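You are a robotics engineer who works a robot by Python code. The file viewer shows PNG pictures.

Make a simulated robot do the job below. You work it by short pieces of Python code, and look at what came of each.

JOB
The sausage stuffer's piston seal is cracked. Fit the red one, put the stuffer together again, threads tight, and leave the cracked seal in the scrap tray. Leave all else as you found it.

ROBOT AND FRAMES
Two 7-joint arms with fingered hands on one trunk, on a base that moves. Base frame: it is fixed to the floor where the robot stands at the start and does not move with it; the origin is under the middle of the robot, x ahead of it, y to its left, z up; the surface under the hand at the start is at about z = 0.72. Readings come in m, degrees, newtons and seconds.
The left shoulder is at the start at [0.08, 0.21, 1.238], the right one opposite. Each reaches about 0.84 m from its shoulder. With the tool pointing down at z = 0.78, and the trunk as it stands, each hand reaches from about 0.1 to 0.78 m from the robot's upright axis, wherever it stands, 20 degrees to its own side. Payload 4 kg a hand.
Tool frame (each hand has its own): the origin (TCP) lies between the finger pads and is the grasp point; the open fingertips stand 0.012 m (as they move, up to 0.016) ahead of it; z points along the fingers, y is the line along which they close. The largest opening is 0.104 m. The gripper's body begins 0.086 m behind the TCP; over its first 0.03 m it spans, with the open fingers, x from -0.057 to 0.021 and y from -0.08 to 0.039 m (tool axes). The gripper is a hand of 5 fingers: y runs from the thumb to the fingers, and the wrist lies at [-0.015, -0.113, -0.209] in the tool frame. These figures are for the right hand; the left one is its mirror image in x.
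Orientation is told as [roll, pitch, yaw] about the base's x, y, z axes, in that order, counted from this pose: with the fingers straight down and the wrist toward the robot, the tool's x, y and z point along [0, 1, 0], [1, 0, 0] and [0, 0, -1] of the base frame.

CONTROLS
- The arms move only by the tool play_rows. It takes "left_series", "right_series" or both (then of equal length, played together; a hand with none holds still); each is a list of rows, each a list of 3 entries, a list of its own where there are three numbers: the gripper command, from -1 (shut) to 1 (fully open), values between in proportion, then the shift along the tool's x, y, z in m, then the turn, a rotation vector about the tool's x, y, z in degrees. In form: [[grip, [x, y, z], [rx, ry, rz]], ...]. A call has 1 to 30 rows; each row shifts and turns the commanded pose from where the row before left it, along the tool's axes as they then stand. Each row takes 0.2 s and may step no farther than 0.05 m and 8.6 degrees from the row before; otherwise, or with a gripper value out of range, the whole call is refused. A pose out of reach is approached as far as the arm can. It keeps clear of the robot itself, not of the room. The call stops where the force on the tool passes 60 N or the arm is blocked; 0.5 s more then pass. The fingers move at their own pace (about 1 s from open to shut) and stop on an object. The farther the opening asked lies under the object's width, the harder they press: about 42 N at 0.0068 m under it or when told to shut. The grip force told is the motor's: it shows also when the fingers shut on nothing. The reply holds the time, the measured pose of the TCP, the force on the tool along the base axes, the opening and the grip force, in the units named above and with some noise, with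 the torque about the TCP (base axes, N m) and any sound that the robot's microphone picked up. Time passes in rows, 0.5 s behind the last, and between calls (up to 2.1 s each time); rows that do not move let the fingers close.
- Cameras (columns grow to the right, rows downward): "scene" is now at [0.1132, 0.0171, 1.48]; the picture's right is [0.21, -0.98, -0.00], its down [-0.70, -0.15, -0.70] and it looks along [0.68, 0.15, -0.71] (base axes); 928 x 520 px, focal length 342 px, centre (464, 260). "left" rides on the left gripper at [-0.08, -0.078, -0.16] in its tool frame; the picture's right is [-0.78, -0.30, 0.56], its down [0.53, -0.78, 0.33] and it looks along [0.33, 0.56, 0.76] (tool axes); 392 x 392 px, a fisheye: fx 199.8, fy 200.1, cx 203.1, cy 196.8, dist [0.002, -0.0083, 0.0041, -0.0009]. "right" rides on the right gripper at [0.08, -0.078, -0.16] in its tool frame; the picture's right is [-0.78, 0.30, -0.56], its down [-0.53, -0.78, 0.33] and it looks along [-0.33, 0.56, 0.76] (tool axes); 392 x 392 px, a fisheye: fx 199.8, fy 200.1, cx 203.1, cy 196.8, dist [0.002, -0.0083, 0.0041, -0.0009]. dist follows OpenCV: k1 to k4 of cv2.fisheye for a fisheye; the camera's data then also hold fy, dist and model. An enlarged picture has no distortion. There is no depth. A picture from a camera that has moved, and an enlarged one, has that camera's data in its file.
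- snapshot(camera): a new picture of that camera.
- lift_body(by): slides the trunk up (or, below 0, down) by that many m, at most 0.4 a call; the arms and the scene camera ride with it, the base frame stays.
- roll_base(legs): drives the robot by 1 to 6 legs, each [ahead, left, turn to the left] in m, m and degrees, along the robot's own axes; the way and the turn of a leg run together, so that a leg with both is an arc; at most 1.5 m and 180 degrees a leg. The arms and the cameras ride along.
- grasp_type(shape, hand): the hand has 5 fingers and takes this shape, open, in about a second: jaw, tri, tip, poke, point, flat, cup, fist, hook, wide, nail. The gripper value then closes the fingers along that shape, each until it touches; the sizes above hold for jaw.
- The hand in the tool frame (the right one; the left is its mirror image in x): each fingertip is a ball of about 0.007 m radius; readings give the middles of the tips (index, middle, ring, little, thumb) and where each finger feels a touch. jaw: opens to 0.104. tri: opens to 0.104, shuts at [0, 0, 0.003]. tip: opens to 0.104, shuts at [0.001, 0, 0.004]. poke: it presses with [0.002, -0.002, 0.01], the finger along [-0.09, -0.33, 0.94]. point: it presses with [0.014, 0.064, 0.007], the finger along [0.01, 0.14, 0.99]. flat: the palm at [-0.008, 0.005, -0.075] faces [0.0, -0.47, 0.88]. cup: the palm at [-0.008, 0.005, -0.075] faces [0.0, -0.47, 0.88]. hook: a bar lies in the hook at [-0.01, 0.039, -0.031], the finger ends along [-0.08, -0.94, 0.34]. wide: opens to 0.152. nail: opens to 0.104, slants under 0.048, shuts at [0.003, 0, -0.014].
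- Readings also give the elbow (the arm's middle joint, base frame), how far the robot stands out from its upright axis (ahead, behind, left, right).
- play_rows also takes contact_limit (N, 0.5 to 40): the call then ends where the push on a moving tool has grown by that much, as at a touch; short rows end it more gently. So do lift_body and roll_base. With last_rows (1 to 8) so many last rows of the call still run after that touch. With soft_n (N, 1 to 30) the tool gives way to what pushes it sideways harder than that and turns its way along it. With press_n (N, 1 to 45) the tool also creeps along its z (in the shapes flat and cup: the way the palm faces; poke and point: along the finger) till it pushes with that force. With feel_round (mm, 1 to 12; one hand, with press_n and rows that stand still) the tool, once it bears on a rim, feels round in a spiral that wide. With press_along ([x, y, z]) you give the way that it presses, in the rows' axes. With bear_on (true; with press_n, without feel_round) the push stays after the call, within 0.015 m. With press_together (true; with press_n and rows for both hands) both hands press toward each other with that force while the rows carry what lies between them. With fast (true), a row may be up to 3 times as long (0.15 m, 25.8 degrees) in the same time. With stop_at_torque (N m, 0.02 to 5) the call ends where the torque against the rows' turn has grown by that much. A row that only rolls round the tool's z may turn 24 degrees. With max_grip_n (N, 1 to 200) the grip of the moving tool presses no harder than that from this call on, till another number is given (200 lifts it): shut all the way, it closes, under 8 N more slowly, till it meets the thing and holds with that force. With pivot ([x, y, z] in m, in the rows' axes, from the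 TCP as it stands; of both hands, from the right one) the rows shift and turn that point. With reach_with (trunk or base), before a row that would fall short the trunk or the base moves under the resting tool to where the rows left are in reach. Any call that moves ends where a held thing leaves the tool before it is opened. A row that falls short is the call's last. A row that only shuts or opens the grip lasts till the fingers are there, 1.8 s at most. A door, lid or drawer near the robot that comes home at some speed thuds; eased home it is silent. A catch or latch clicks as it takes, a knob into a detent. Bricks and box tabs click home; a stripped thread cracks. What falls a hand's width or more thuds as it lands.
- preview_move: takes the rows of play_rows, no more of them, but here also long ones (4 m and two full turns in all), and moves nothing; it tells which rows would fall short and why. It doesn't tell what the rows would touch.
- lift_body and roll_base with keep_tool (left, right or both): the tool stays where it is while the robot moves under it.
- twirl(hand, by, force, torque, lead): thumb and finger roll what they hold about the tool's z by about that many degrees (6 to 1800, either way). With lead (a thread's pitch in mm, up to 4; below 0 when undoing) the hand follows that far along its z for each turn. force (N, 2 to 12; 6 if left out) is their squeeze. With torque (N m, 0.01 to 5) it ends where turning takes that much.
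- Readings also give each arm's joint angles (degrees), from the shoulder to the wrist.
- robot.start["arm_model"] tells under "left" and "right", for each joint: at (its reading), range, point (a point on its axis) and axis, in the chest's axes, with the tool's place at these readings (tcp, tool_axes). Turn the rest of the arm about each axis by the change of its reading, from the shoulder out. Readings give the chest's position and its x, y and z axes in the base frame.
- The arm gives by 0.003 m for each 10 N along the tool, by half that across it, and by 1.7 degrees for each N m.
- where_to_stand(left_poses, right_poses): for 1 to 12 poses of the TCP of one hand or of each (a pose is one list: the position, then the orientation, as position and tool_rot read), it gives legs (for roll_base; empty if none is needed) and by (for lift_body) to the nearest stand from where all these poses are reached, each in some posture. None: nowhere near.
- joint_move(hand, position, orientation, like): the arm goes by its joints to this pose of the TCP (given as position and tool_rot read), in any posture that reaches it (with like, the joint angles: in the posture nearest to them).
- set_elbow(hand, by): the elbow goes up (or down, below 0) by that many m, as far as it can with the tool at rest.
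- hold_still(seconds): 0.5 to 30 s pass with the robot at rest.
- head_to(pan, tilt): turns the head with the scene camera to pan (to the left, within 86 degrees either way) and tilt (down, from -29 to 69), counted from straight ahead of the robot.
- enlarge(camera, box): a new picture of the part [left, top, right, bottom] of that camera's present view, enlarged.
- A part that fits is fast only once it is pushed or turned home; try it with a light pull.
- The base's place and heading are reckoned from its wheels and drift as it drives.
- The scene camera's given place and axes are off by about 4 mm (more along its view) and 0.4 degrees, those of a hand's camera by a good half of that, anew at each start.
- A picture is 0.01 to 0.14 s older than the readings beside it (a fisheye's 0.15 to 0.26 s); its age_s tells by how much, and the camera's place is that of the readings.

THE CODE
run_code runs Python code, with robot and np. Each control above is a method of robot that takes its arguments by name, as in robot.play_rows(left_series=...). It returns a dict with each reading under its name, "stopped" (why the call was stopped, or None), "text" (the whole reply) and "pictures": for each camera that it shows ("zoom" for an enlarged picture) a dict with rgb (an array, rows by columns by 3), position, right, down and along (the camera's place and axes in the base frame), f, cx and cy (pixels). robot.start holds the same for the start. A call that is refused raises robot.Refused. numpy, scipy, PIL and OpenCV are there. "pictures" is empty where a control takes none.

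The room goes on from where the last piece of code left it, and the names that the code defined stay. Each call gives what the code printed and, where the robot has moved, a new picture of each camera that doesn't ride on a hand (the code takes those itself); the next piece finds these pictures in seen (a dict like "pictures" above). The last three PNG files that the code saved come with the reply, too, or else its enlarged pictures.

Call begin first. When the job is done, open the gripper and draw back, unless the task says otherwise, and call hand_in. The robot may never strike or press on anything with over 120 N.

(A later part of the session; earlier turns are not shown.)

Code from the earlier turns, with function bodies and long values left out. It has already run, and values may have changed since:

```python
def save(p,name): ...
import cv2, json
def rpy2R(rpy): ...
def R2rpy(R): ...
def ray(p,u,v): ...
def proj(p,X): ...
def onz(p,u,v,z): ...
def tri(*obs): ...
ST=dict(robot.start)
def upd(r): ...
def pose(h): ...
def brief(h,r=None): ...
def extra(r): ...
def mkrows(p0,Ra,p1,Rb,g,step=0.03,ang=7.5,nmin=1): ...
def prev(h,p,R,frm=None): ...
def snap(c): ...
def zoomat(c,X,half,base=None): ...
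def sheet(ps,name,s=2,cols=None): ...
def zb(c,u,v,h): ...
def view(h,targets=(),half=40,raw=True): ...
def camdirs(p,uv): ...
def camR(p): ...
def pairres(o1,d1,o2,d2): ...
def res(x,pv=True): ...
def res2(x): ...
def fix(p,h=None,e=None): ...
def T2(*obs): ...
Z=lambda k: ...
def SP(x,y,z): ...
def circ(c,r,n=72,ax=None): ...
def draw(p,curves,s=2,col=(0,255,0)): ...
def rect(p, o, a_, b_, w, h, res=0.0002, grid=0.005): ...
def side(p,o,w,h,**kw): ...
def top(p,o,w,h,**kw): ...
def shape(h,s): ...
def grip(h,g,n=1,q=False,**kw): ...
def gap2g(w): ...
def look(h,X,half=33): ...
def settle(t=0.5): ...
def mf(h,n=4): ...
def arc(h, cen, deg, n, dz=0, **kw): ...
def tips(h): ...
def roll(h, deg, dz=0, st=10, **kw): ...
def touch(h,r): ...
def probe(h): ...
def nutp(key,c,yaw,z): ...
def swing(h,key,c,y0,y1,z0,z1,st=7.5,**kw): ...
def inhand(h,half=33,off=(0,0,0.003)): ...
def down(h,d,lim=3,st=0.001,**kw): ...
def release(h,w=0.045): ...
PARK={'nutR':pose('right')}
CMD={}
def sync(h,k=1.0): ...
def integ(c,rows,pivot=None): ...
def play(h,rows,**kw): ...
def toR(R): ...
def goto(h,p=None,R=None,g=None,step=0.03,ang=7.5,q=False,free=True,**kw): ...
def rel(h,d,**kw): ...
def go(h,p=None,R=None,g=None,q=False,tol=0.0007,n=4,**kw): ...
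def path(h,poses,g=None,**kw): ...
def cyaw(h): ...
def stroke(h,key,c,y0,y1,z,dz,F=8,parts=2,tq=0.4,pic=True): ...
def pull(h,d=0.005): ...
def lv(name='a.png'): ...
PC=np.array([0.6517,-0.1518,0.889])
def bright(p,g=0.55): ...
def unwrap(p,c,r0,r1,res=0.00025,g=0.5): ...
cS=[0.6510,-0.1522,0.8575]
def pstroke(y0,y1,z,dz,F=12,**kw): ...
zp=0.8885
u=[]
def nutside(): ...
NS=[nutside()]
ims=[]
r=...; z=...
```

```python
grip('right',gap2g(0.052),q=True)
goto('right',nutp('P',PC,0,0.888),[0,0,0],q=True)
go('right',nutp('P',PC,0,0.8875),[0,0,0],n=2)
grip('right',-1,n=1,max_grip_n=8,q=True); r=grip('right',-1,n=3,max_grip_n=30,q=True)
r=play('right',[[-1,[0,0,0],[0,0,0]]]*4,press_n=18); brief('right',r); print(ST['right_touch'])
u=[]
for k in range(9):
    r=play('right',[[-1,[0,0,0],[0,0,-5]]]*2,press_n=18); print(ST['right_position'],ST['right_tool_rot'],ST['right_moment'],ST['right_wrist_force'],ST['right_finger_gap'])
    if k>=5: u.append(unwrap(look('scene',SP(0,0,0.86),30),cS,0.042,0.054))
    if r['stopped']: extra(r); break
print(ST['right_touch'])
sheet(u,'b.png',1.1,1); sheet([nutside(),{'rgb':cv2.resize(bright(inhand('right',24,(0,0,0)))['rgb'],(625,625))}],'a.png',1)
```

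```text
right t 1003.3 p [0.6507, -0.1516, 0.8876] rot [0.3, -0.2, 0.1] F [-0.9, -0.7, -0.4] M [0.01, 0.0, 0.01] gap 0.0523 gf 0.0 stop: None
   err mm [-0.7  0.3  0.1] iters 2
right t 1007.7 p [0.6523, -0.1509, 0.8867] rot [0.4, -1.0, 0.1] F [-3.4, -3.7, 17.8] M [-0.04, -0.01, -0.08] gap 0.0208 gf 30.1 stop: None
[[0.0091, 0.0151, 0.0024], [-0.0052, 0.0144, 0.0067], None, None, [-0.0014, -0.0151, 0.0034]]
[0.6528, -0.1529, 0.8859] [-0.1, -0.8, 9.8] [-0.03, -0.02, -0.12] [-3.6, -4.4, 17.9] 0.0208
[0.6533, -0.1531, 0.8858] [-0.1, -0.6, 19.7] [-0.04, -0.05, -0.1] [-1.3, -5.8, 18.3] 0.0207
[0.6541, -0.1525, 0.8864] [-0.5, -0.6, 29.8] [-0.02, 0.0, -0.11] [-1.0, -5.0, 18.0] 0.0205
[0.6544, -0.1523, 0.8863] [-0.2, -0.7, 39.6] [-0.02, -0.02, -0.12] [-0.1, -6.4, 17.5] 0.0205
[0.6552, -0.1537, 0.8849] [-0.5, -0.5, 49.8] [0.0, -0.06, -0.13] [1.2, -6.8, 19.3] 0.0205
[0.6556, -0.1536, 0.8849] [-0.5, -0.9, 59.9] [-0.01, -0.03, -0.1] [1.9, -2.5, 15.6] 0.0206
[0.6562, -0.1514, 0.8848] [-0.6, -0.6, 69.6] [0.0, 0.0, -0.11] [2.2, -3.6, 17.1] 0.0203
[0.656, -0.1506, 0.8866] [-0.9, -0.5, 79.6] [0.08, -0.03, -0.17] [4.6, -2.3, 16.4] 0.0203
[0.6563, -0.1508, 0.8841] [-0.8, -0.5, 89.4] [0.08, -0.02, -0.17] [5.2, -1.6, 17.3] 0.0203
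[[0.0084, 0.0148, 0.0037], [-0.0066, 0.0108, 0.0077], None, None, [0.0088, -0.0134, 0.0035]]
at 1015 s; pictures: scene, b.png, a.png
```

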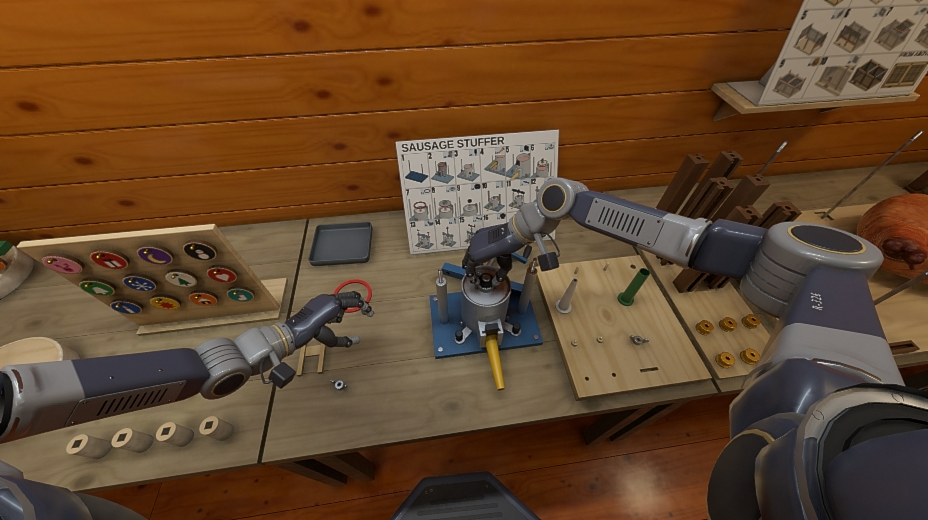

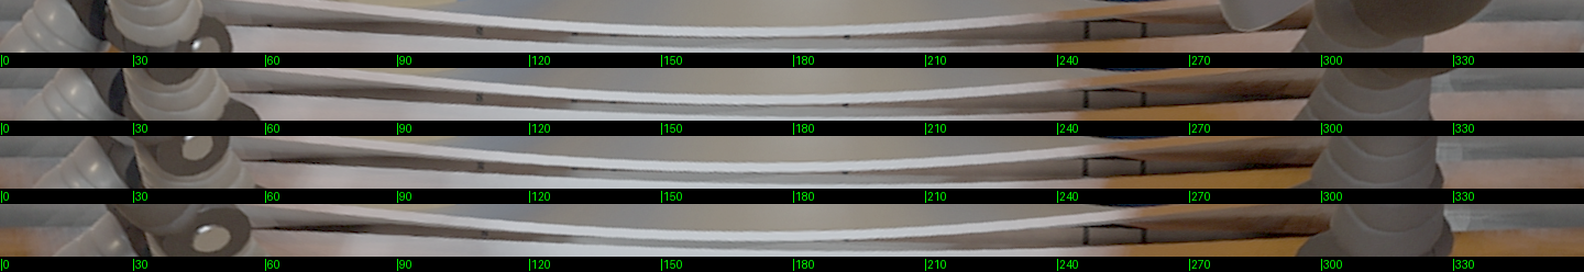

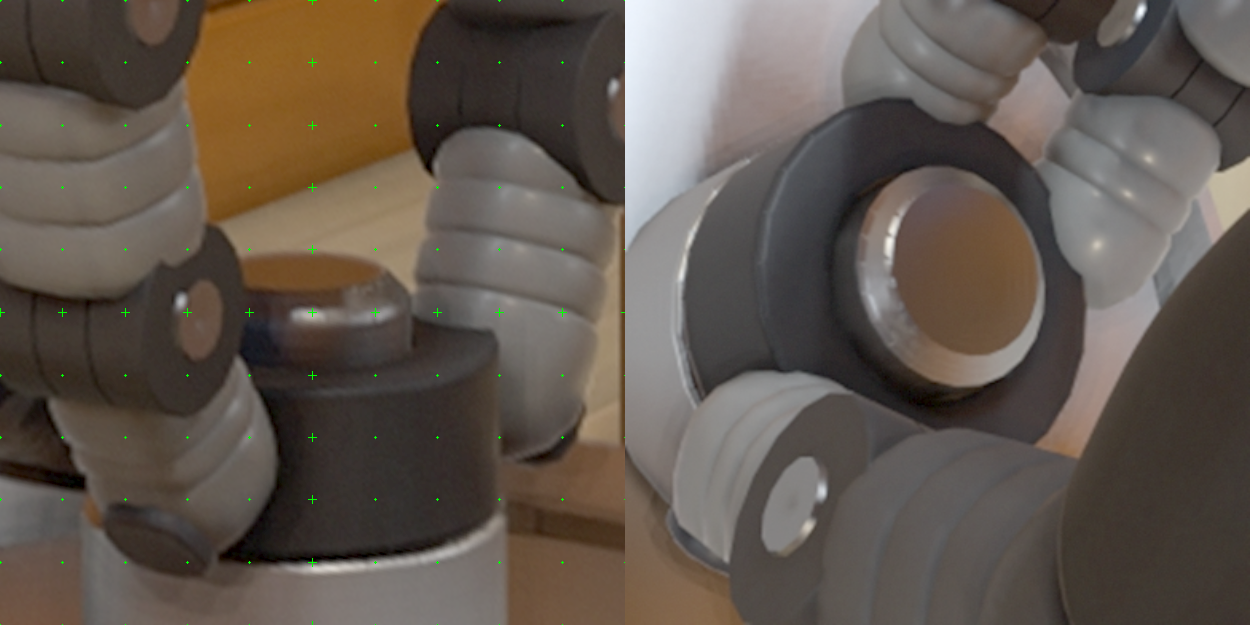

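```python
def pstroke2(y0,y1,z,F=25,P=15,st=7.5,tq=None):
    grip('right',gap2g(0.052),q=True)
    swing('right','P',PC,cyaw('right'),y0,CMD['right'][0][2],z); sync('right',0.6)
    go('right',nutp('P',PC,y0,z),[0,0,y0],n=2,q=True)
    grip('right',-1,n=1,max_grip_n=8,q=True); grip('right',-1,n=2,max_grip_n=F,q=True)
    n=int(round(abs(y1-y0)/st)); log=[]
    r=play('right',[[-1,[0,0,0],[0,0,0]]]*3+[[-1,[0,0,0],[0,0,-(y1-y0)/n]]]*(n//2),press_n=P); log+=[ST['right_moment'],ST['right_wrist_force']]
    if not r['stopped']: r=play('right',[[-1,[0,0,0],[0,0,-(y1-y0)/n]]]*(n-n//2),press_n=P); log+=[ST['right_moment'],ST['right_wrist_force']]
    print(ST['right_position'],*log,ST['right_touch'],r['stopped'])
    return r
def nutpic():
    grip('right',gap2g(0.052),q=True)
    swing('right','P',PC,cyaw('right'),40,CMD['right'][0][2],CMD['right'][0][2]+0.002); settle(); sync('right',0.6)
    return nutside()
ims=[NS[0],nutpic()]
for i in range(2):
    pstroke2(-30,120,0.8875); ims.append(nutpic())
sheet(ims,'a.png',1,2)
```

```text
[0.6528, -0.1501, 0.8821] [0.07, -0.14, -0.16] [1.4, 1.2, 12.1] [0.1, 0.0, -0.32] [5.2, 2.9, 14.3] [[0.0074, 0.0149, 0.0036], [-0.0058, 0.0101, 0.0066], None, None, [0.0026, -0.015, 0.0025]] None
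[0.6516, -0.1487, 0.8827] [0.13, -0.07, -0.21] [2.6, -2.2, 13.7] [0.28, 0.1, -0.1] [3.8, 3.2, 16.3] [[0.0076, 0.0137, 0.0062], [-0.0063, 0.0095, 0.0063], None, None, [0.0006, -0.0161, 0.0017]] None
at 1059 s; pictures: scene, a.png
```

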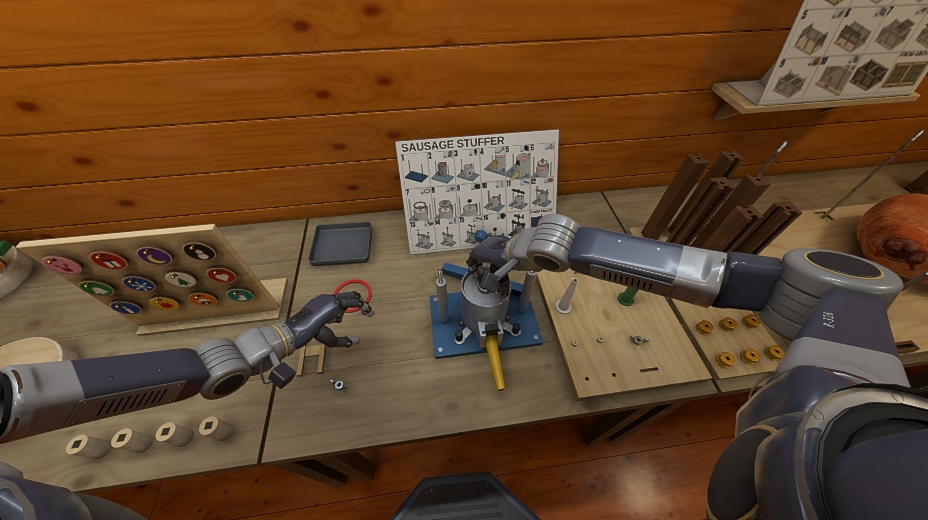

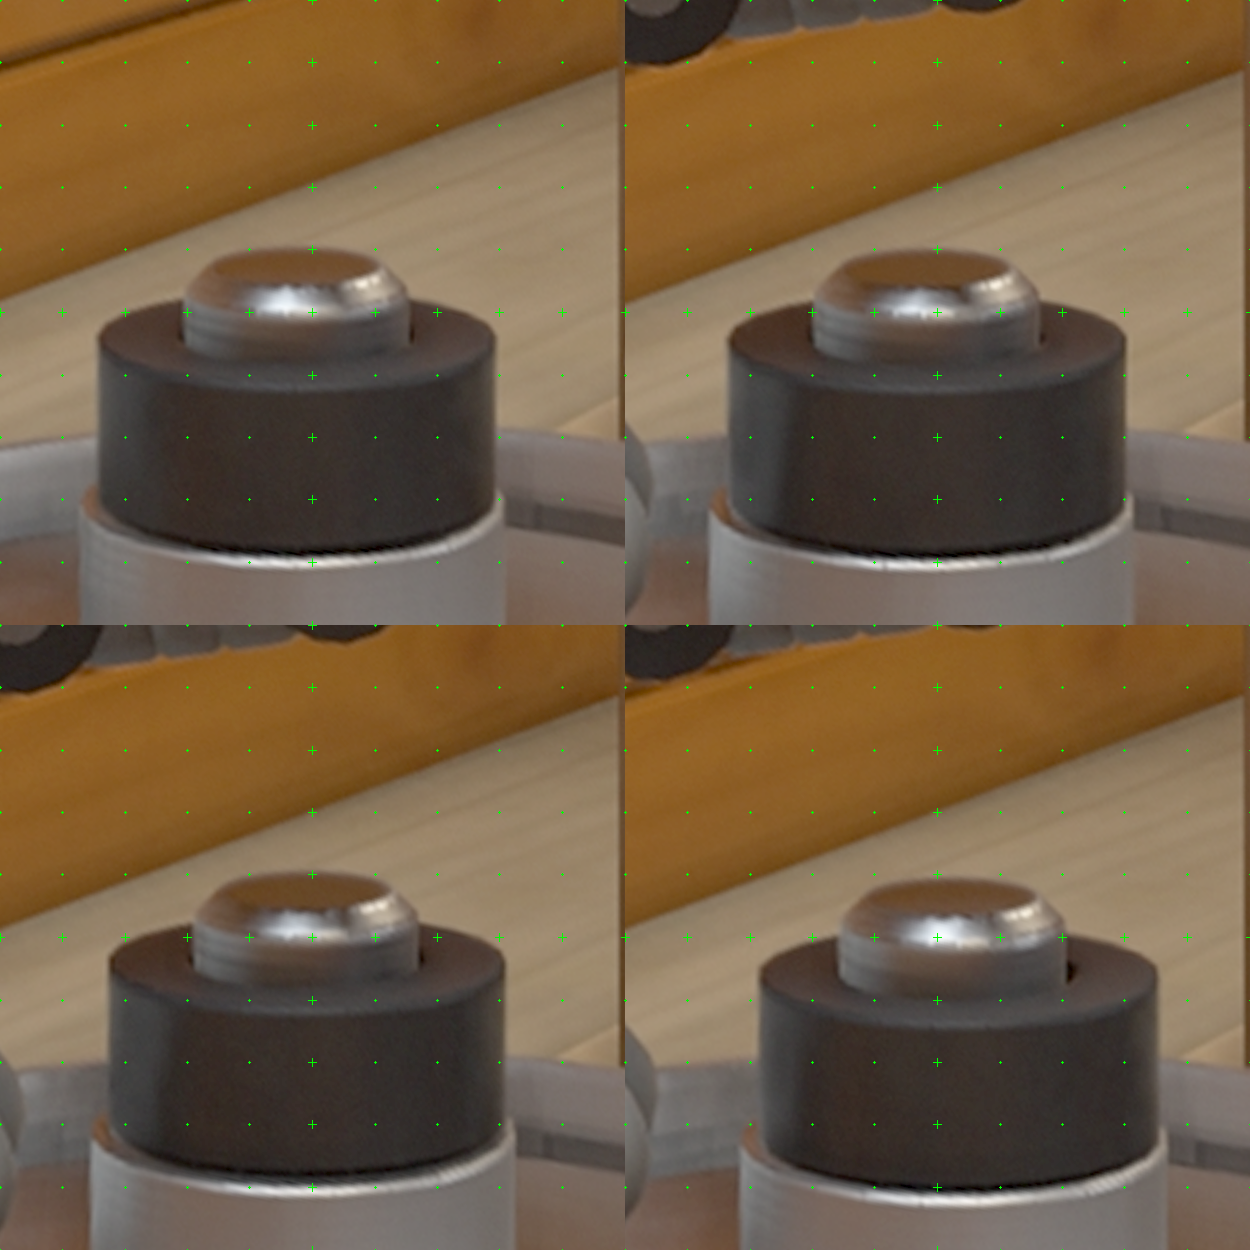

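```python
go('right',nutp('P',PC,40,0.8865)+[-0.001,-0.001,0],[0,0,40],n=2)
grip('right',-1,n=1,max_grip_n=6,q=True); grip('right',-1,n=3,max_grip_n=10)
ims=[]
for i in range(4):
    r=rel('right',[0,0,0.002],step=0.001,q=True,free=False,contact_limit=8); print(pose('right')[0],mf('right'),r['stopped'])
    if i%2==1: z=look('left',PC,35); ims.append(bright(side(z,SP(0,0,0.88),0.1,0.1,res=0.00014),0.6))
sheet(ims,'a.png',1)
```

```text
right t 1062.2 p [0.6506, -0.1552, 0.8871] rot [0.1, 0.1, 40.1] F [0.7, -0.1, -0.2] M [0.01, -0.01, -0.02] gap 0.0521 gf 0.0 stop: None
   err mm [-0.1 -2.1  0.6] iters 2
right t 1064.9 p [0.6507, -0.155, 0.8872] rot [0.1, 0.1, 40.1] F [1.0, 1.0, 0.3] M [0.03, -0.03, -0.01] gap 0.0233 gf 7.1 stop: None
   > left_mean force: [0.03, 0.17, -0.09]
   > right_mean force: [0.86, 0.69, 0.07]
   > right_touch: [[0.0075, 0.0136, 0.0042], [-0.0057, 0.0117, 0.0044], -, -, [0.0012, -0.015, 0.0024]]
   > right joints allow a turn about the tool's z of: [160.0, -170.0]
[ 0.65   -0.1542  0.8885] [ 0.2  -0.12 -0.35] None
[ 0.6516 -0.1533  0.8897] [-0.12  0.13 -0.28] None
[ 0.6515 -0.1536  0.892 ] [-0.12 -0.01 -0.07] None
[ 0.6512 -0.1551  0.8947] [-0.01  0.2  -0.16] None
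at 1072 s; pictures: scene, a.png
```

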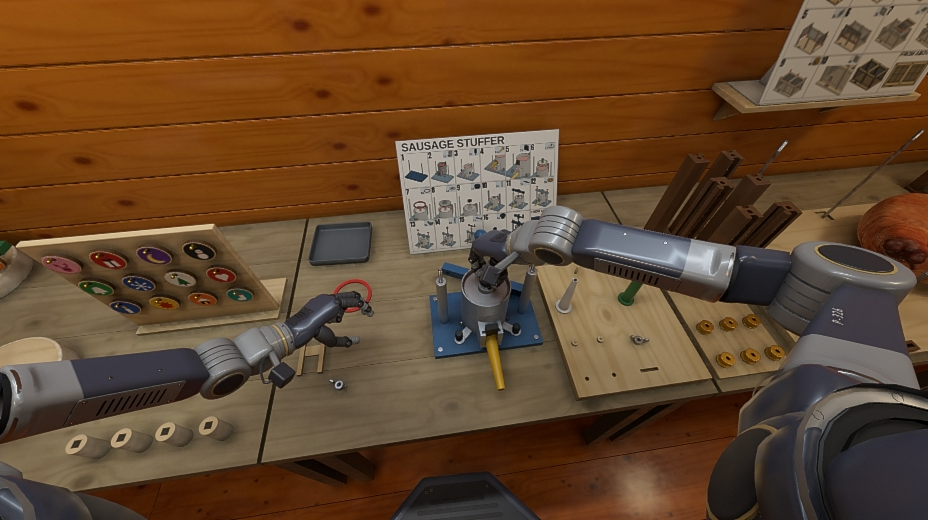

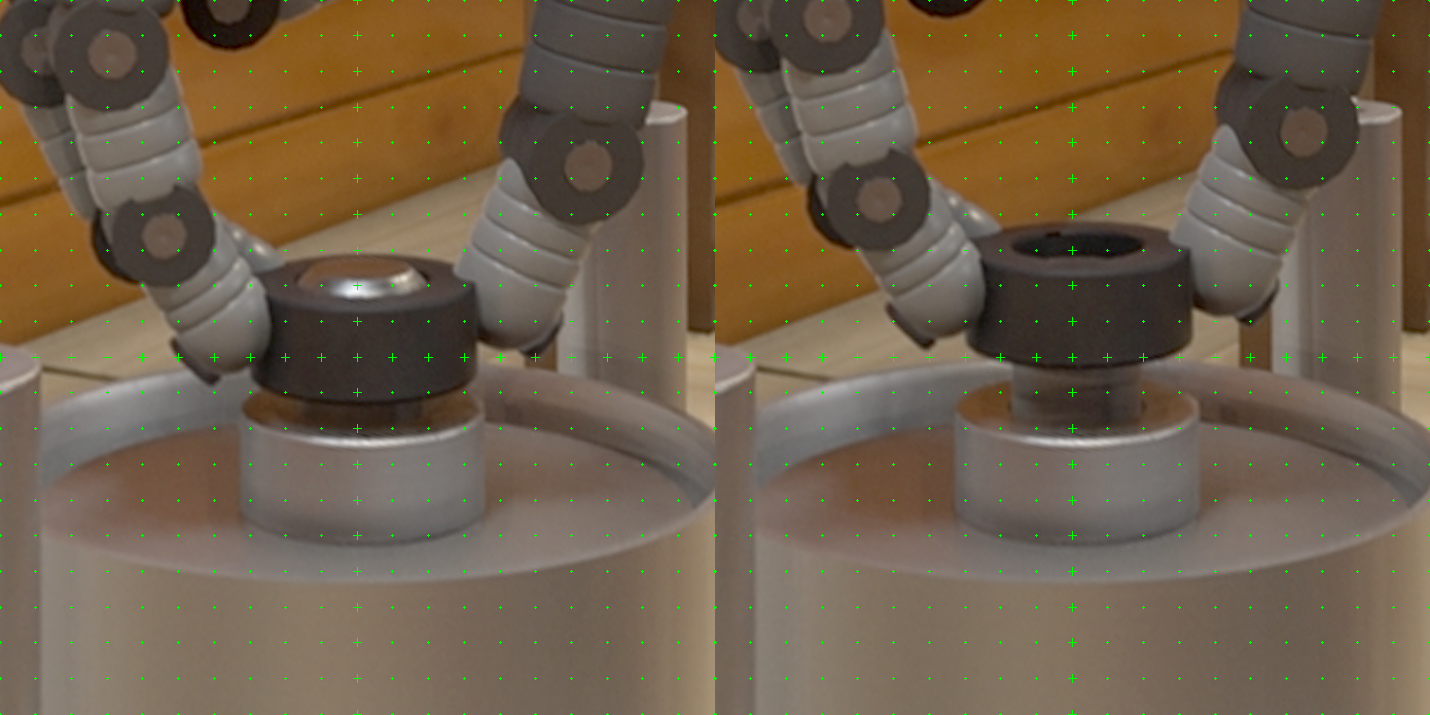

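```python
COL0=pose('right')
rel('right',[0,0,0.016],step=0.002,q=True,free=False)
ims=[inhand('right',30)]
rel('right',[0,0,0.04],step=0.01,q=True)
goto('right',[0.52,-0.22,0.96],[0,0,25],step=0.02,q=True)
r=upd(robot.set_elbow(hand='right',by=-0.1)); sync('right'); print(ST['right_elbow'],ST['right_finger_gap'])
goto('right',[0.51,-0.275,0.85],[0,0,20],step=0.02)
go('right',[0.51,-0.275,0.748],[0,0,20],step=0.02,n=1)
r=down('right',0.022,3); print(mf('right'),ST['right_touch'])
ims.append(inhand('right',30)); sheet(ims,'a.png',1.5)
```

```text
[0.323, -0.5503, 1.0728] 0.0237
right t 1081.1 p [0.5098, -0.2781, 0.8497] rot [-0.2, 0.0, 19.9] F [1.0, -0.2, 0.7] M [0.0, 0.01, -0.01] gap 0.0237 gf 7.3 stop: None
right t 1084.3 p [0.51, -0.276, 0.7478] rot [-0.2, 0.0, 19.9] F [0.0, -0.4, -0.4] M [0.0, 0.0, -0.01] gap 0.0238 gf 7.5 stop: None
   err mm [ 0.  -1.  -0.2] iters 1
right t 1088.7 p [0.5108, -0.2743, 0.7333] rot [-0.2, 0.0, 19.9] F [0.5, -1.2, -0.1] M [0.01, -0.03, 0.01] gap 0.0241 gf 9.1 stop: stopped in row 19 (right hand): the force on the tool changed by as much as was asked; the commanded pose now lies on the row's line, as far along as the tool got
[-0.32 -0.17  1.58] [[0.0076, 0.0143, 0.0039], [-0.0056, 0.0113, 0.0033], None, None, [0.0012, -0.0154, 0.0029]]
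at 1090 s; pictures: scene, a.png
```

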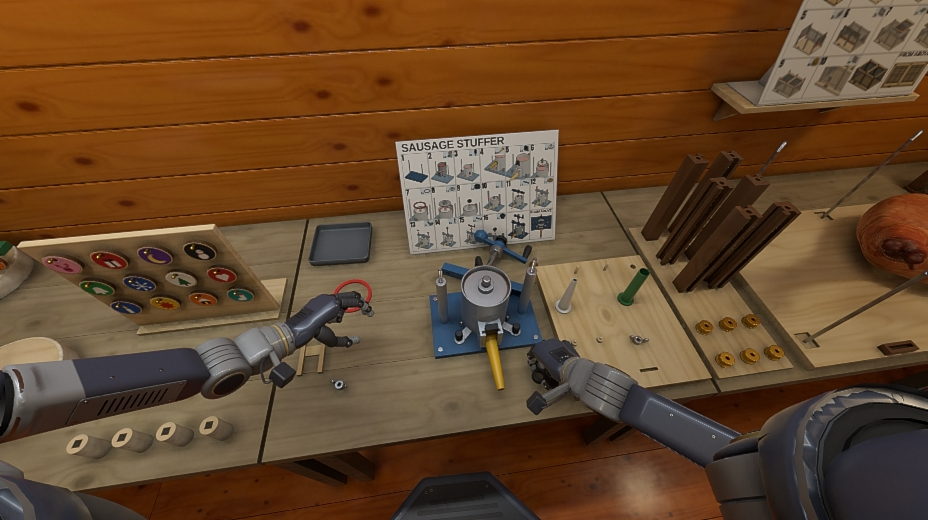

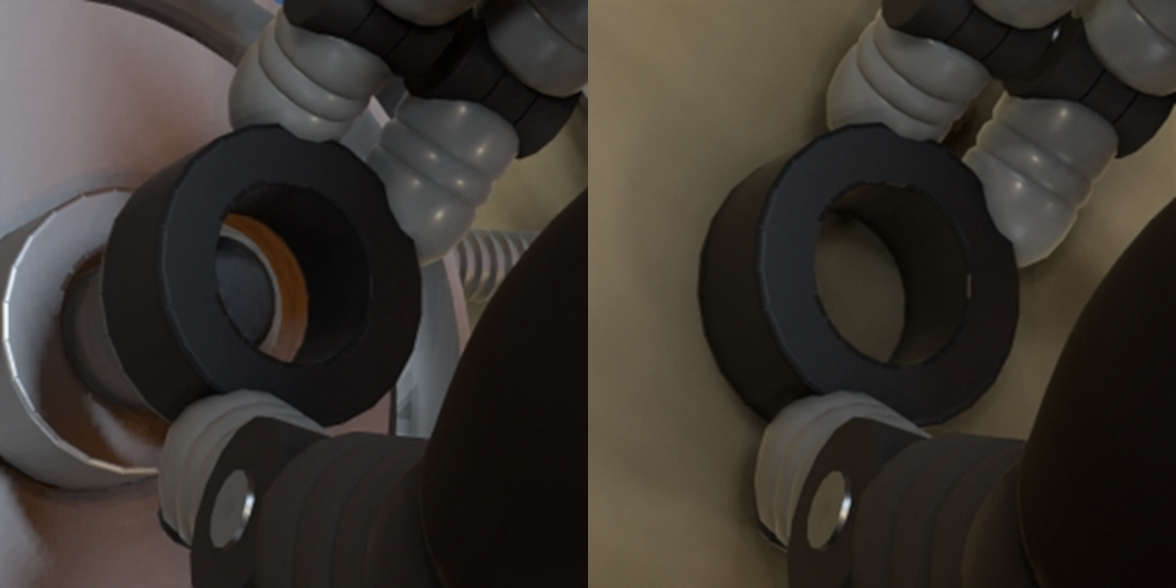

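```python
release('right',0.05); PARK['collar']=pose('right')
rel('right',[0,0,0.03],step=0.008,q=True)
goto('right',[0.53,-0.26,0.96],[0,0,30],q=True)
goto('right',[0.60,-0.19,0.97],[0,0,40],q=True)
go('right',[PC[0],PC[1],0.905],[0,0,40],n=1)
z=look('right',[PC[0],PC[1],0.873],33); zs=look('left',PC,35)
sheet([bright(top(z,[PC[0],PC[1],0.873],0.06,0.06,res=0.06/714),0.7),bright(side(zs,SP(0,0,0.88),0.1,0.1,res=0.1/714),0.6)],'a.png',1)
```

```text
right t 1101.3 p [0.651, -0.1521, 0.9041] rot [-0.1, 0.1, 40.0] F [0.5, -0.3, 0.1] M [0.03, -0.04, 0.0] gap 0.0487 gf 0.1 stop: None
   err mm [-0.7 -0.3 -0.9] iters 1
at 1101 s; pictures: scene, a.png
```

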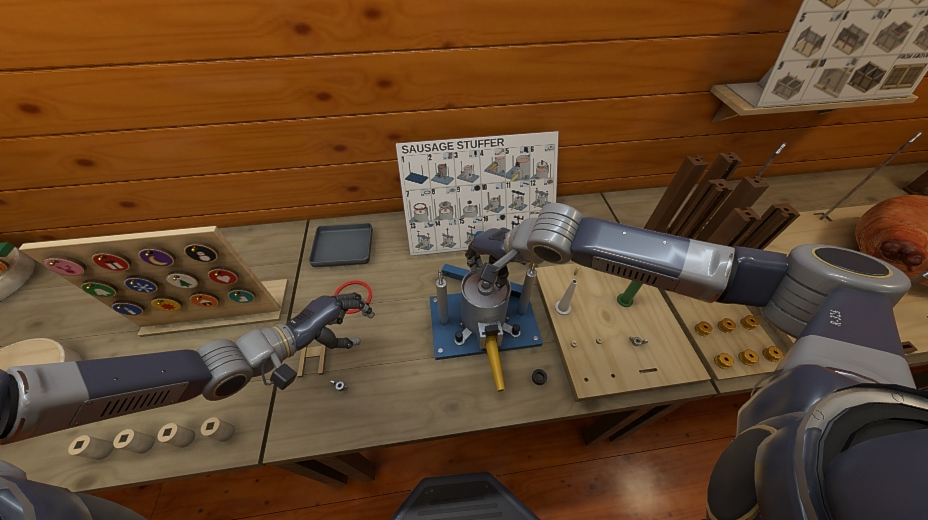

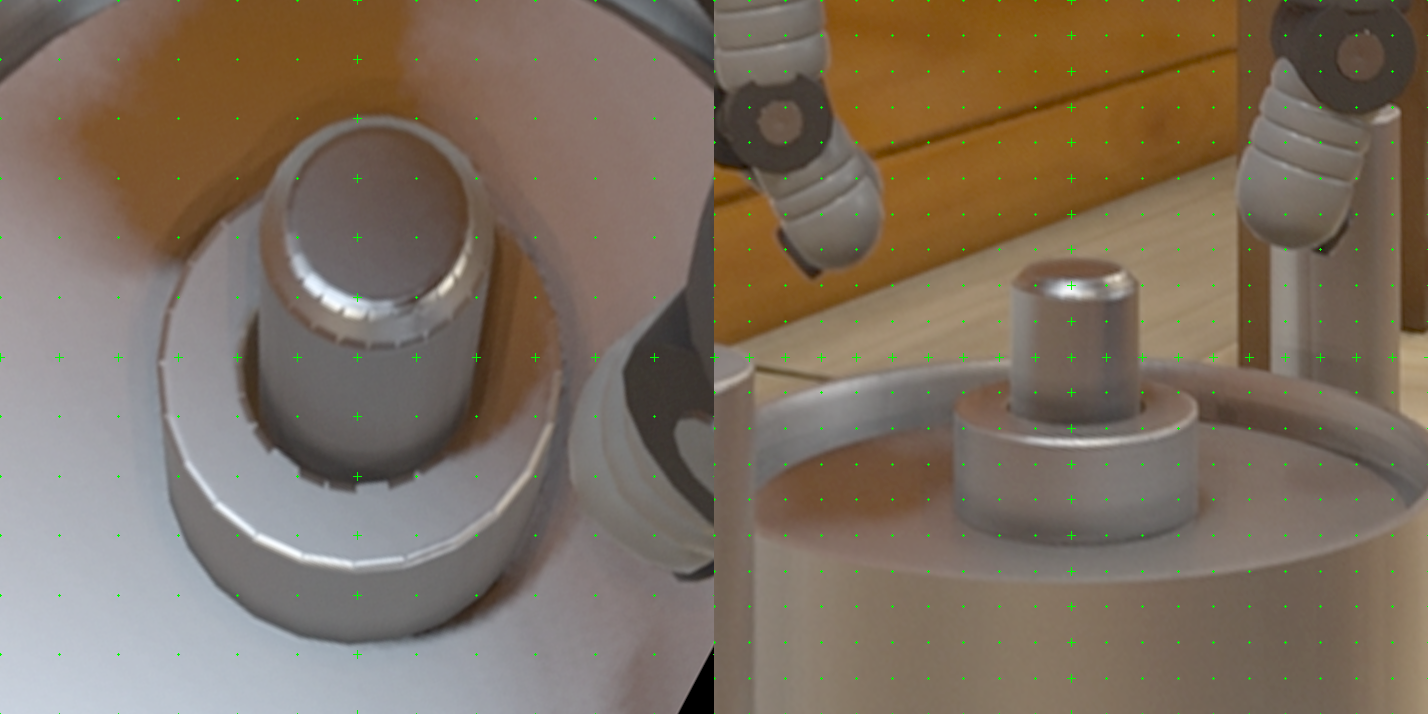

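```python
go('right',[0.6515,-0.1517,0.8715],[0,0,40],contact_limit=4,step=0.006,n=2)
grip('right',-1,n=1,max_grip_n=7,q=True); grip('right',-1,n=4,max_grip_n=12)
DISC0=pose('right')
ims=[]
for i in range(5):
    r=rel('right',[0,0,0.005],step=0.001,q=True,free=False,contact_limit=8); print(pose('right')[0],mf('right'),ST['right_finger_gap'],r['stopped'])
    if r['stopped']: break
    if i in(1,4): z=look('left',PC,40); ims.append(bright(side(z,SP(0,0,0.88),0.12,0.12,res=0.12/714),0.6))
sheet(ims,'a.png',1)
```

```text
right t 1106.0 p [0.6517, -0.1522, 0.8714] rot [0.2, 0.0, 39.9] F [-0.3, 0.7, -0.3] M [-0.01, -0.03, -0.03] gap 0.0487 gf 0.1 stop: None
   err mm [ 0.2 -0.5 -0.1] iters 2
right t 1108.4 p [0.6519, -0.1523, 0.8712] rot [0.2, 0.0, 39.9] F [-0.3, 0.0, 0.1] M [0.02, -0.02, 0.0] gap 0.0251 gf 8.8 stop: None
   > left_mean force: [0.11, 0.06, 0.09]
   > right_mean force: [0.34, 0.25, 0.24]
   > right_touch: [[0.0085, 0.0132, 0.0041], [-0.0048, 0.0132, 0.0039], -, -, [0.0, -0.0182, 0.0024]]
   > right joints allow a turn about the tool's z of: [160.0, -160.0]
[ 0.652  -0.1517  0.8782] [ 0.46 -0.79 -0.66] 0.0231 None
[ 0.6519 -0.1515  0.882 ] [ 0.93 -0.63 -1.02] 0.0224 None
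[ 0.6522 -0.1519  0.8857] [ 1.23 -0.49 -1.33] 0.0231 None
[ 0.652 -0.152  0.892] [ 1.01 -0.57 -1.28] 0.0224 None
[ 0.6523 -0.1509  0.8965] [ 0.33 -0.47 -0.52] 0.0221 None
at 1121 s; pictures: scene, a.png
```

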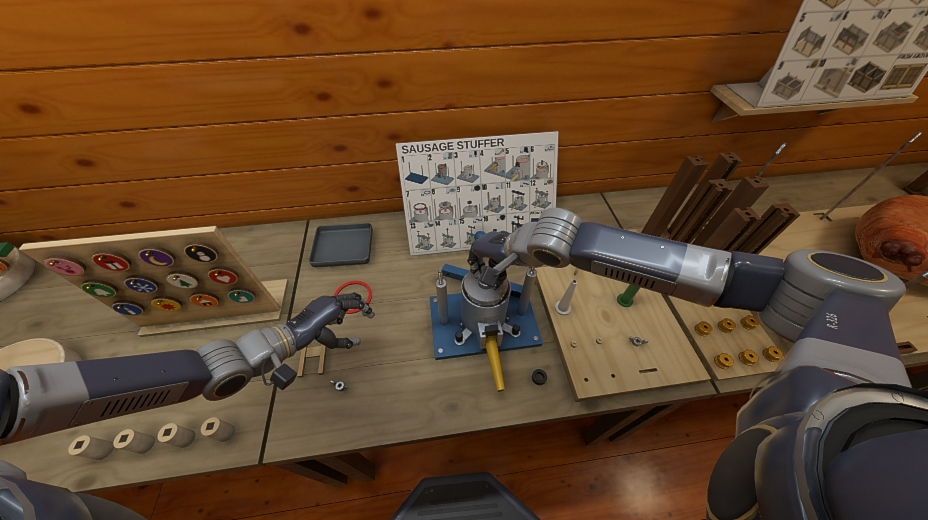

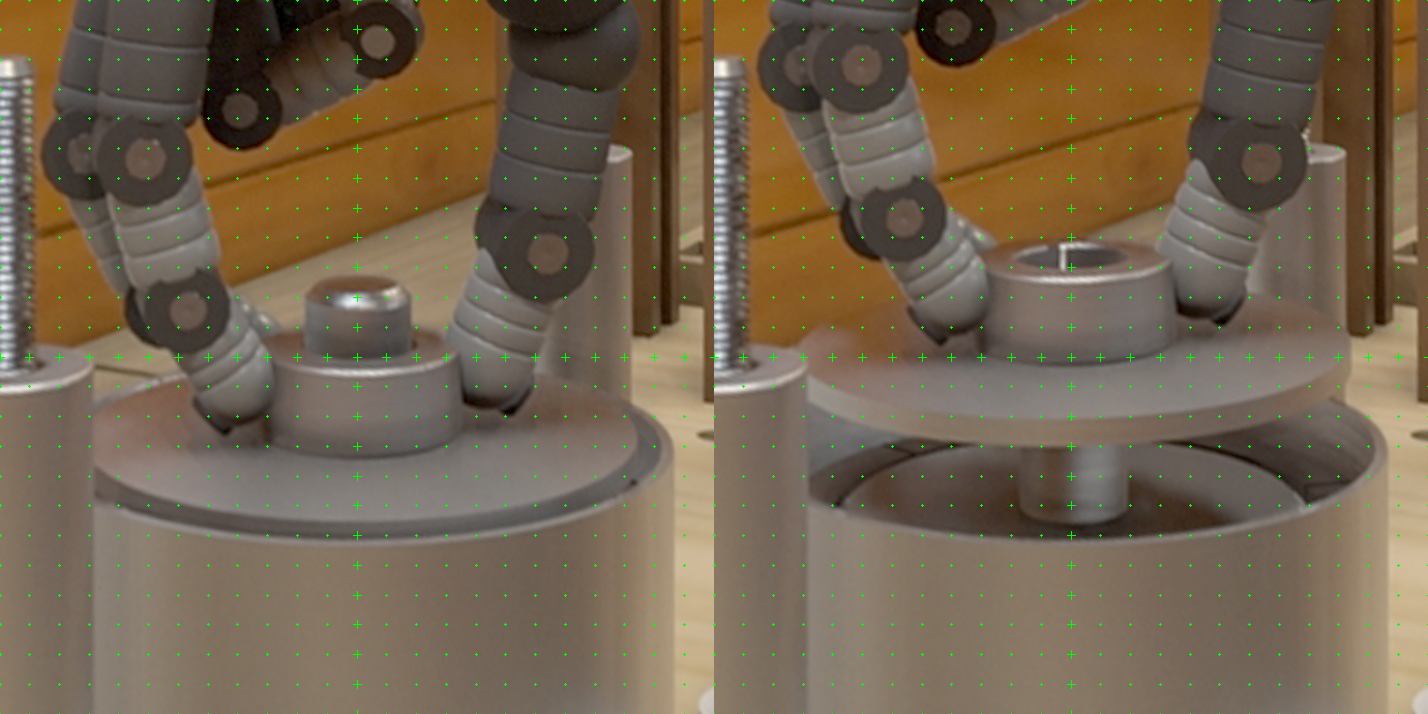

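```python
def ok(r):
    if r['stopped'] or 'out of reach' in r['text']: raise RuntimeError('stopped: %s'%r['stopped'])
    return r
ok(rel('right',[0,0,0.02],step=0.002,q=True,free=False,contact_limit=6)); print(mf('right'),ST['right_finger_gap'],ST['right_touch'])
ok(rel('right',[0,0,0.055],step=0.01,q=True))
ok(goto('right',[0.54,-0.25,0.975],[0,0,35],step=0.02,q=True))
ok(goto('right',[0.54,-0.45,0.92],[0,0,20],step=0.02))
ok(goto('right',[0.545,-0.572,0.85],[0,0,10],step=0.02))
go('right',[0.545,-0.572,0.778],[0,0,10],step=0.015,n=1)
r=down('right',0.022,3); print(mf('right'),ST['right_touch'])
sheet([inhand('right',60)],'a.png',1.5)
save(bright(look('scene',SP(0,0,0.86),28),0.7),'b.png')
```

```text
[ 0.19 -0.01 -1.01] 0.0227 [[0.0091, 0.0133, 0.0044], [-0.0061, 0.0122, 0.0039], None, None, [0.0011, -0.0172, 0.003]]
right t 1130.8 p [0.5409, -0.4523, 0.9216] rot [-0.1, -0.3, 20.0] F [0.3, -0.1, -1.5] M [0.0, -0.05, 0.03] gap 0.0223 gf 11.9 stop: None
right t 1132.9 p [0.5451, -0.5733, 0.849] rot [-0.3, 0.1, 10.0] F [-0.2, 0.1, -0.7] M [-0.02, -0.02, -0.01] gap 0.0222 gf 12.1 stop: None
right t 1136.7 p [0.546, -0.5724, 0.779] rot [0.3, 0.1, 10.0] F [0.1, 0.2, -0.6] M [0.01, 0.03, -0.03] gap 0.0211 gf 11.4 stop: None
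   err mm [ 1.  -0.4  1. ] iters 1
right t 1140.7 p [0.5459, -0.5715, 0.7638] rot [0.3, 0.0, 10.0] F [0.5, 0.3, 0.6] M [0.0, -0.04, 0.02] gap 0.021 gf 12.0 stop: stopped in row 18 (right hand): the force on the tool changed by as much as was asked; the commanded pose now lies on the row's line, as far along as the tool got
[-0.18  0.25 -0.2 ] [[0.0091, 0.0143, 0.0035], [-0.0061, 0.0109, 0.0035], None, None, [0.001, -0.0172, 0.0027]]
at 1142 s; pictures: scene, a.png, b.png
```

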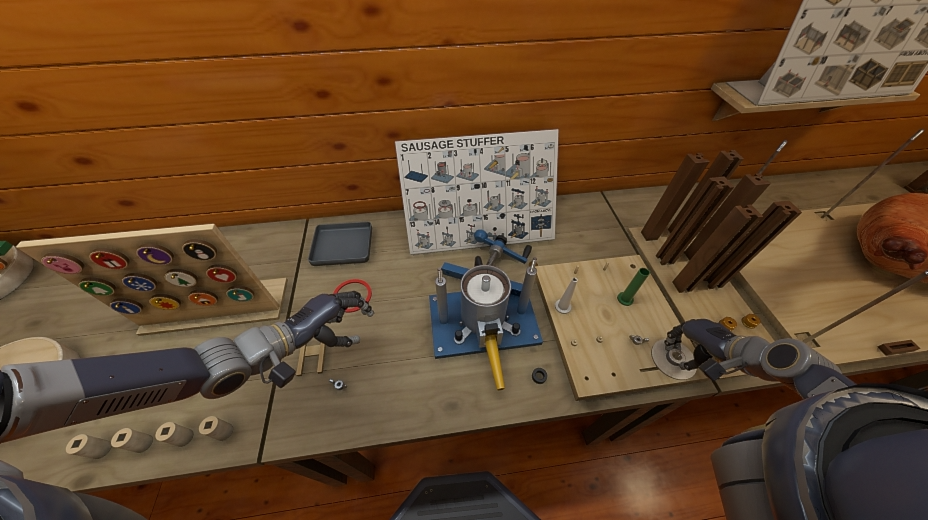

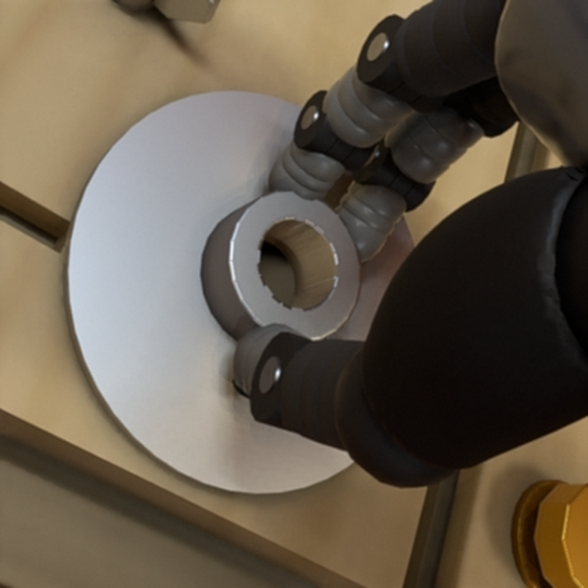

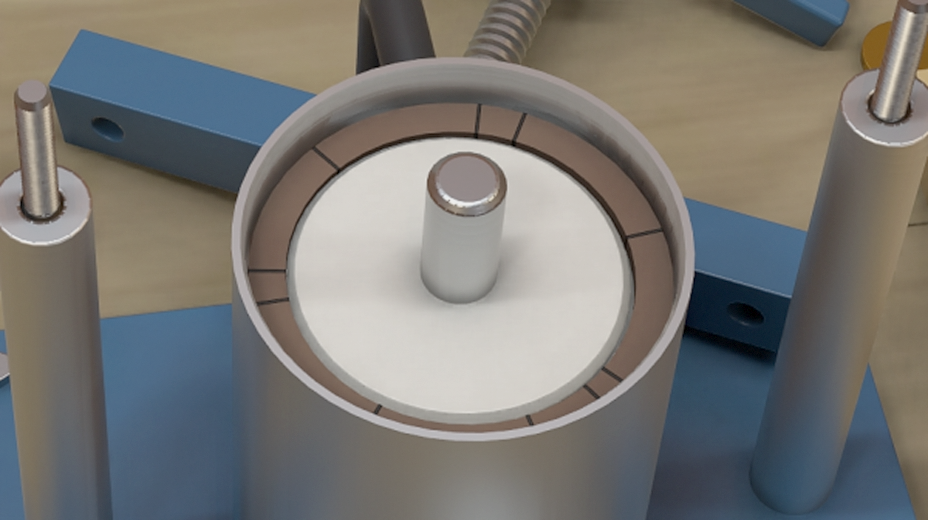

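```python
release('right',0.052); PARK['disc']=pose('right')
rel('right',[0,0,0.03],step=0.008,q=True)
goto('right',[0.55,-0.50,0.95],[0,0,20],q=True)
goto('right',[0.55,-0.40,0.93],[10,-10,20],q=True)
goto('right',[0.57,-0.38,0.90],[25,-20,30]); 
goto('left',[0.55,0.09,0.97],[0,0,-25],q=True)
grip('left',gap2g(0.04),q=True,max_grip_n=20)
go('left',[PC[0],PC[1],0.965],[0,0,-40],n=1)
go('left',[PC[0],PC[1],0.915],[0,0,-40],n=1); print(ST['left_joint angles'],ST['left_elbow'])
z=look('left',[PC[0],PC[1],0.87],60); zs=look('right',PC,35); print(zs['position'])
sheet([bright(top(z,[PC[0],PC[1],0.8945],0.05,0.05,res=0.05/714),0.7),bright(top(z,[PC[0],PC[1],0.855],0.12,0.12,res=0.12/714),0.7)],'a.png',1)
sheet([bright(side(zs,SP(0,0,0.88),0.12,0.12,res=0.12/714),0.6)],'b.png',1)
```

```text
right t 1150.8 p [0.5692, -0.38, 0.8999] rot [25.0, -19.9, 30.2] F [0.1, 0.0, 0.1] M [-0.01, -0.03, 0.05] gap 0.051 gf 0.0 stop: None
left t 1157.0 p [0.6523, -0.1513, 0.9648] rot [0.1, -0.1, -40.1] F [-0.4, 0.0, -0.1] M [0.01, 0.01, 0.02] gap 0.0408 gf 0.0 stop: None
   err mm [ 0.6  0.5 -0.2] iters 1
left t 1159.3 p [0.6535, -0.1506, 0.9162] rot [0.1, -0.1, -40.1] F [-0.1, 0.7, 0.3] M [0.0, -0.02, 0.0] gap 0.0408 gf 0.1 stop: None
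   err mm [1.8 1.2 1.2] iters 1
[11.2, 78.9, -99.4, 80.4, 59.7, -46.4, 34.9] [0.4654, 0.2115, 1.182]
[ 0.4509 -0.447   1.0398]
at 1159 s; pictures: scene, a.png, b.png
```

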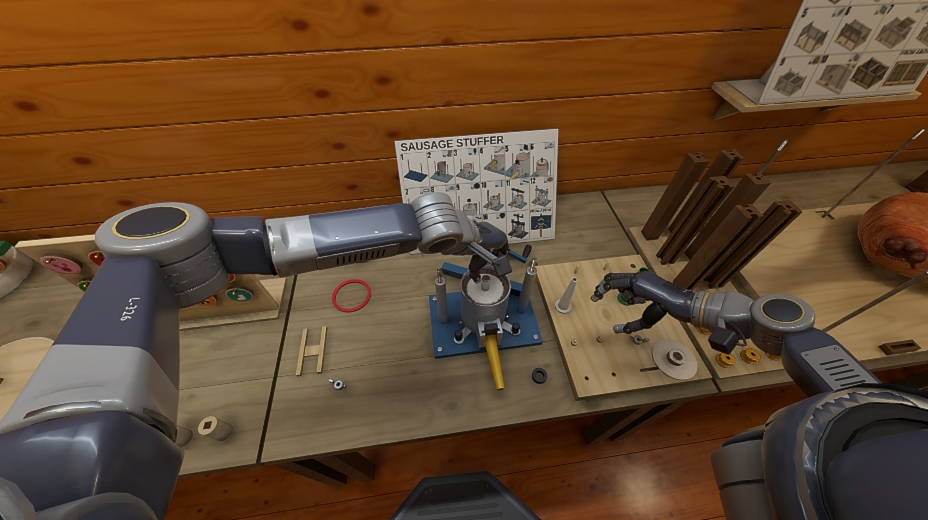

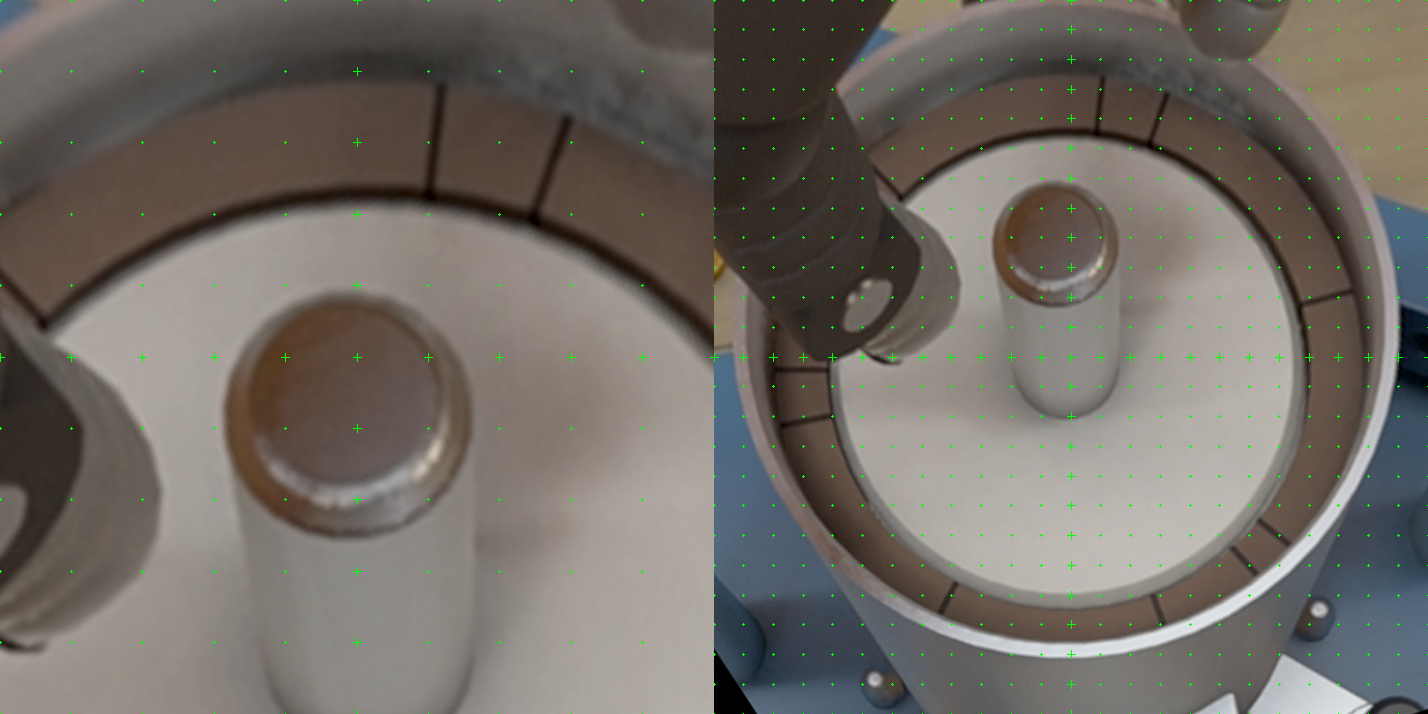

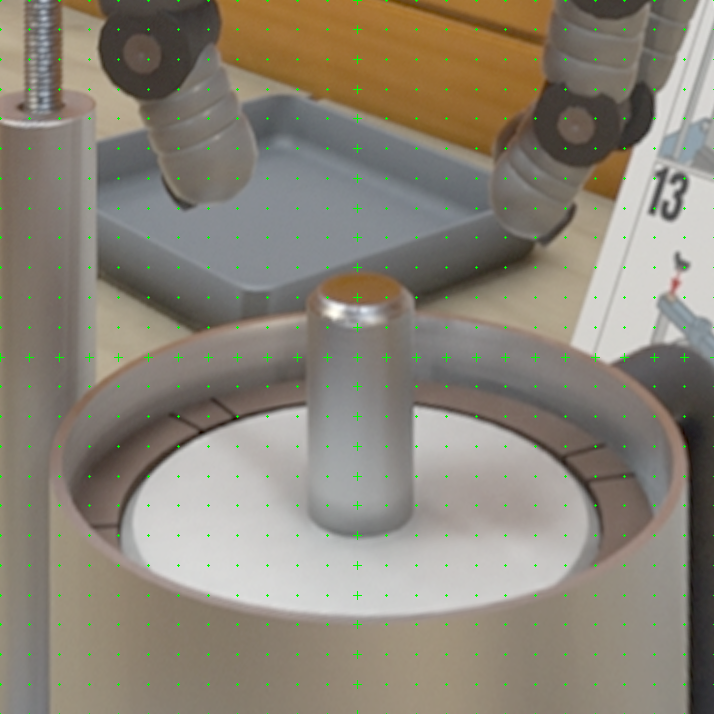

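```python
go('left',[0.6512,-0.1518,0.880],[0,0,-40],contact_limit=4,step=0.006,n=3)
grip('left',-1,n=1,max_grip_n=6,q=True); grip('left',-1,n=4,max_grip_n=9)
PIS0=pose('left')
ims=[]
for i in range(8):
    r=rel('left',[0,0,0.004],step=0.001,q=True,free=False,contact_limit=6); print(pose('left')[0],mf('left'),ST['left_finger_gap'],r['stopped'])
    if r['stopped']: break
    if i in(2,7): z=look('right',PC,40); ims.append(bright(side(z,SP(0,0,0.88),0.12,0.12,res=0.12/714),0.6))
print(ST['left_touch'])
if ims: sheet(ims,'a.png',1)
```

```text
left t 1165.0 p [0.6511, -0.1521, 0.8801] rot [-0.2, 0.2, -39.9] F [0.3, 0.4, 0.0] M [-0.01, -0.01, -0.01] gap 0.0408 gf 0.0 stop: None
   err mm [-0.1 -0.3  0.1] iters 3
left t 1167.9 p [0.6507, -0.1521, 0.8798] rot [-0.2, 0.2, -39.9] F [1.4, 0.1, 0.2] M [0.03, -0.04, -0.02] gap 0.0099 gf 7.4 stop: None
   > left_mean force: [0.86, 0.36, 0.71]
   > left_touch: [[-0.005, 0.0072, 0.0036], [0.0052, 0.0062, 0.0039], -, -, [0.0004, -0.0092, 0.0026]]
   > right_mean force: [0.14, 0.07, -0.11]
   > left joints allow a turn about the tool's z of: [90.0, -130.0]
[ 0.6511 -0.1524  0.8833] [ 0.28  0.06 -1.46] 0.0079 None
[ 0.6516 -0.1516  0.8873] [ 0.49 -0.05 -1.2 ] 0.0099 None
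[ 0.6512 -0.1513  0.8915] [ 0.09 -0.09 -1.43] 0.0099 None
[ 0.6512 -0.1516  0.8952] [ 0.46 -0.56 -1.71] 0.0099 None
[ 0.6521 -0.1526  0.8989] [-0.06  0.17 -1.92] 0.0099 None
[ 0.651  -0.1521  0.9022] [-0.11  0.12 -1.84] 0.0093 None
[ 0.6504 -0.1519  0.9077] [ 0.12 -0.01 -1.4 ] 0.0101 None
[ 0.6511 -0.1512  0.9115] [ 0.12 -0.1  -1.57] 0.01 None
[[-0.005, 0.0064, 0.0042], [0.0052, 0.0053, 0.0035], None, None, [0.0006, -0.0097, 0.0036]]
at 1186 s; pictures: scene, a.png
```

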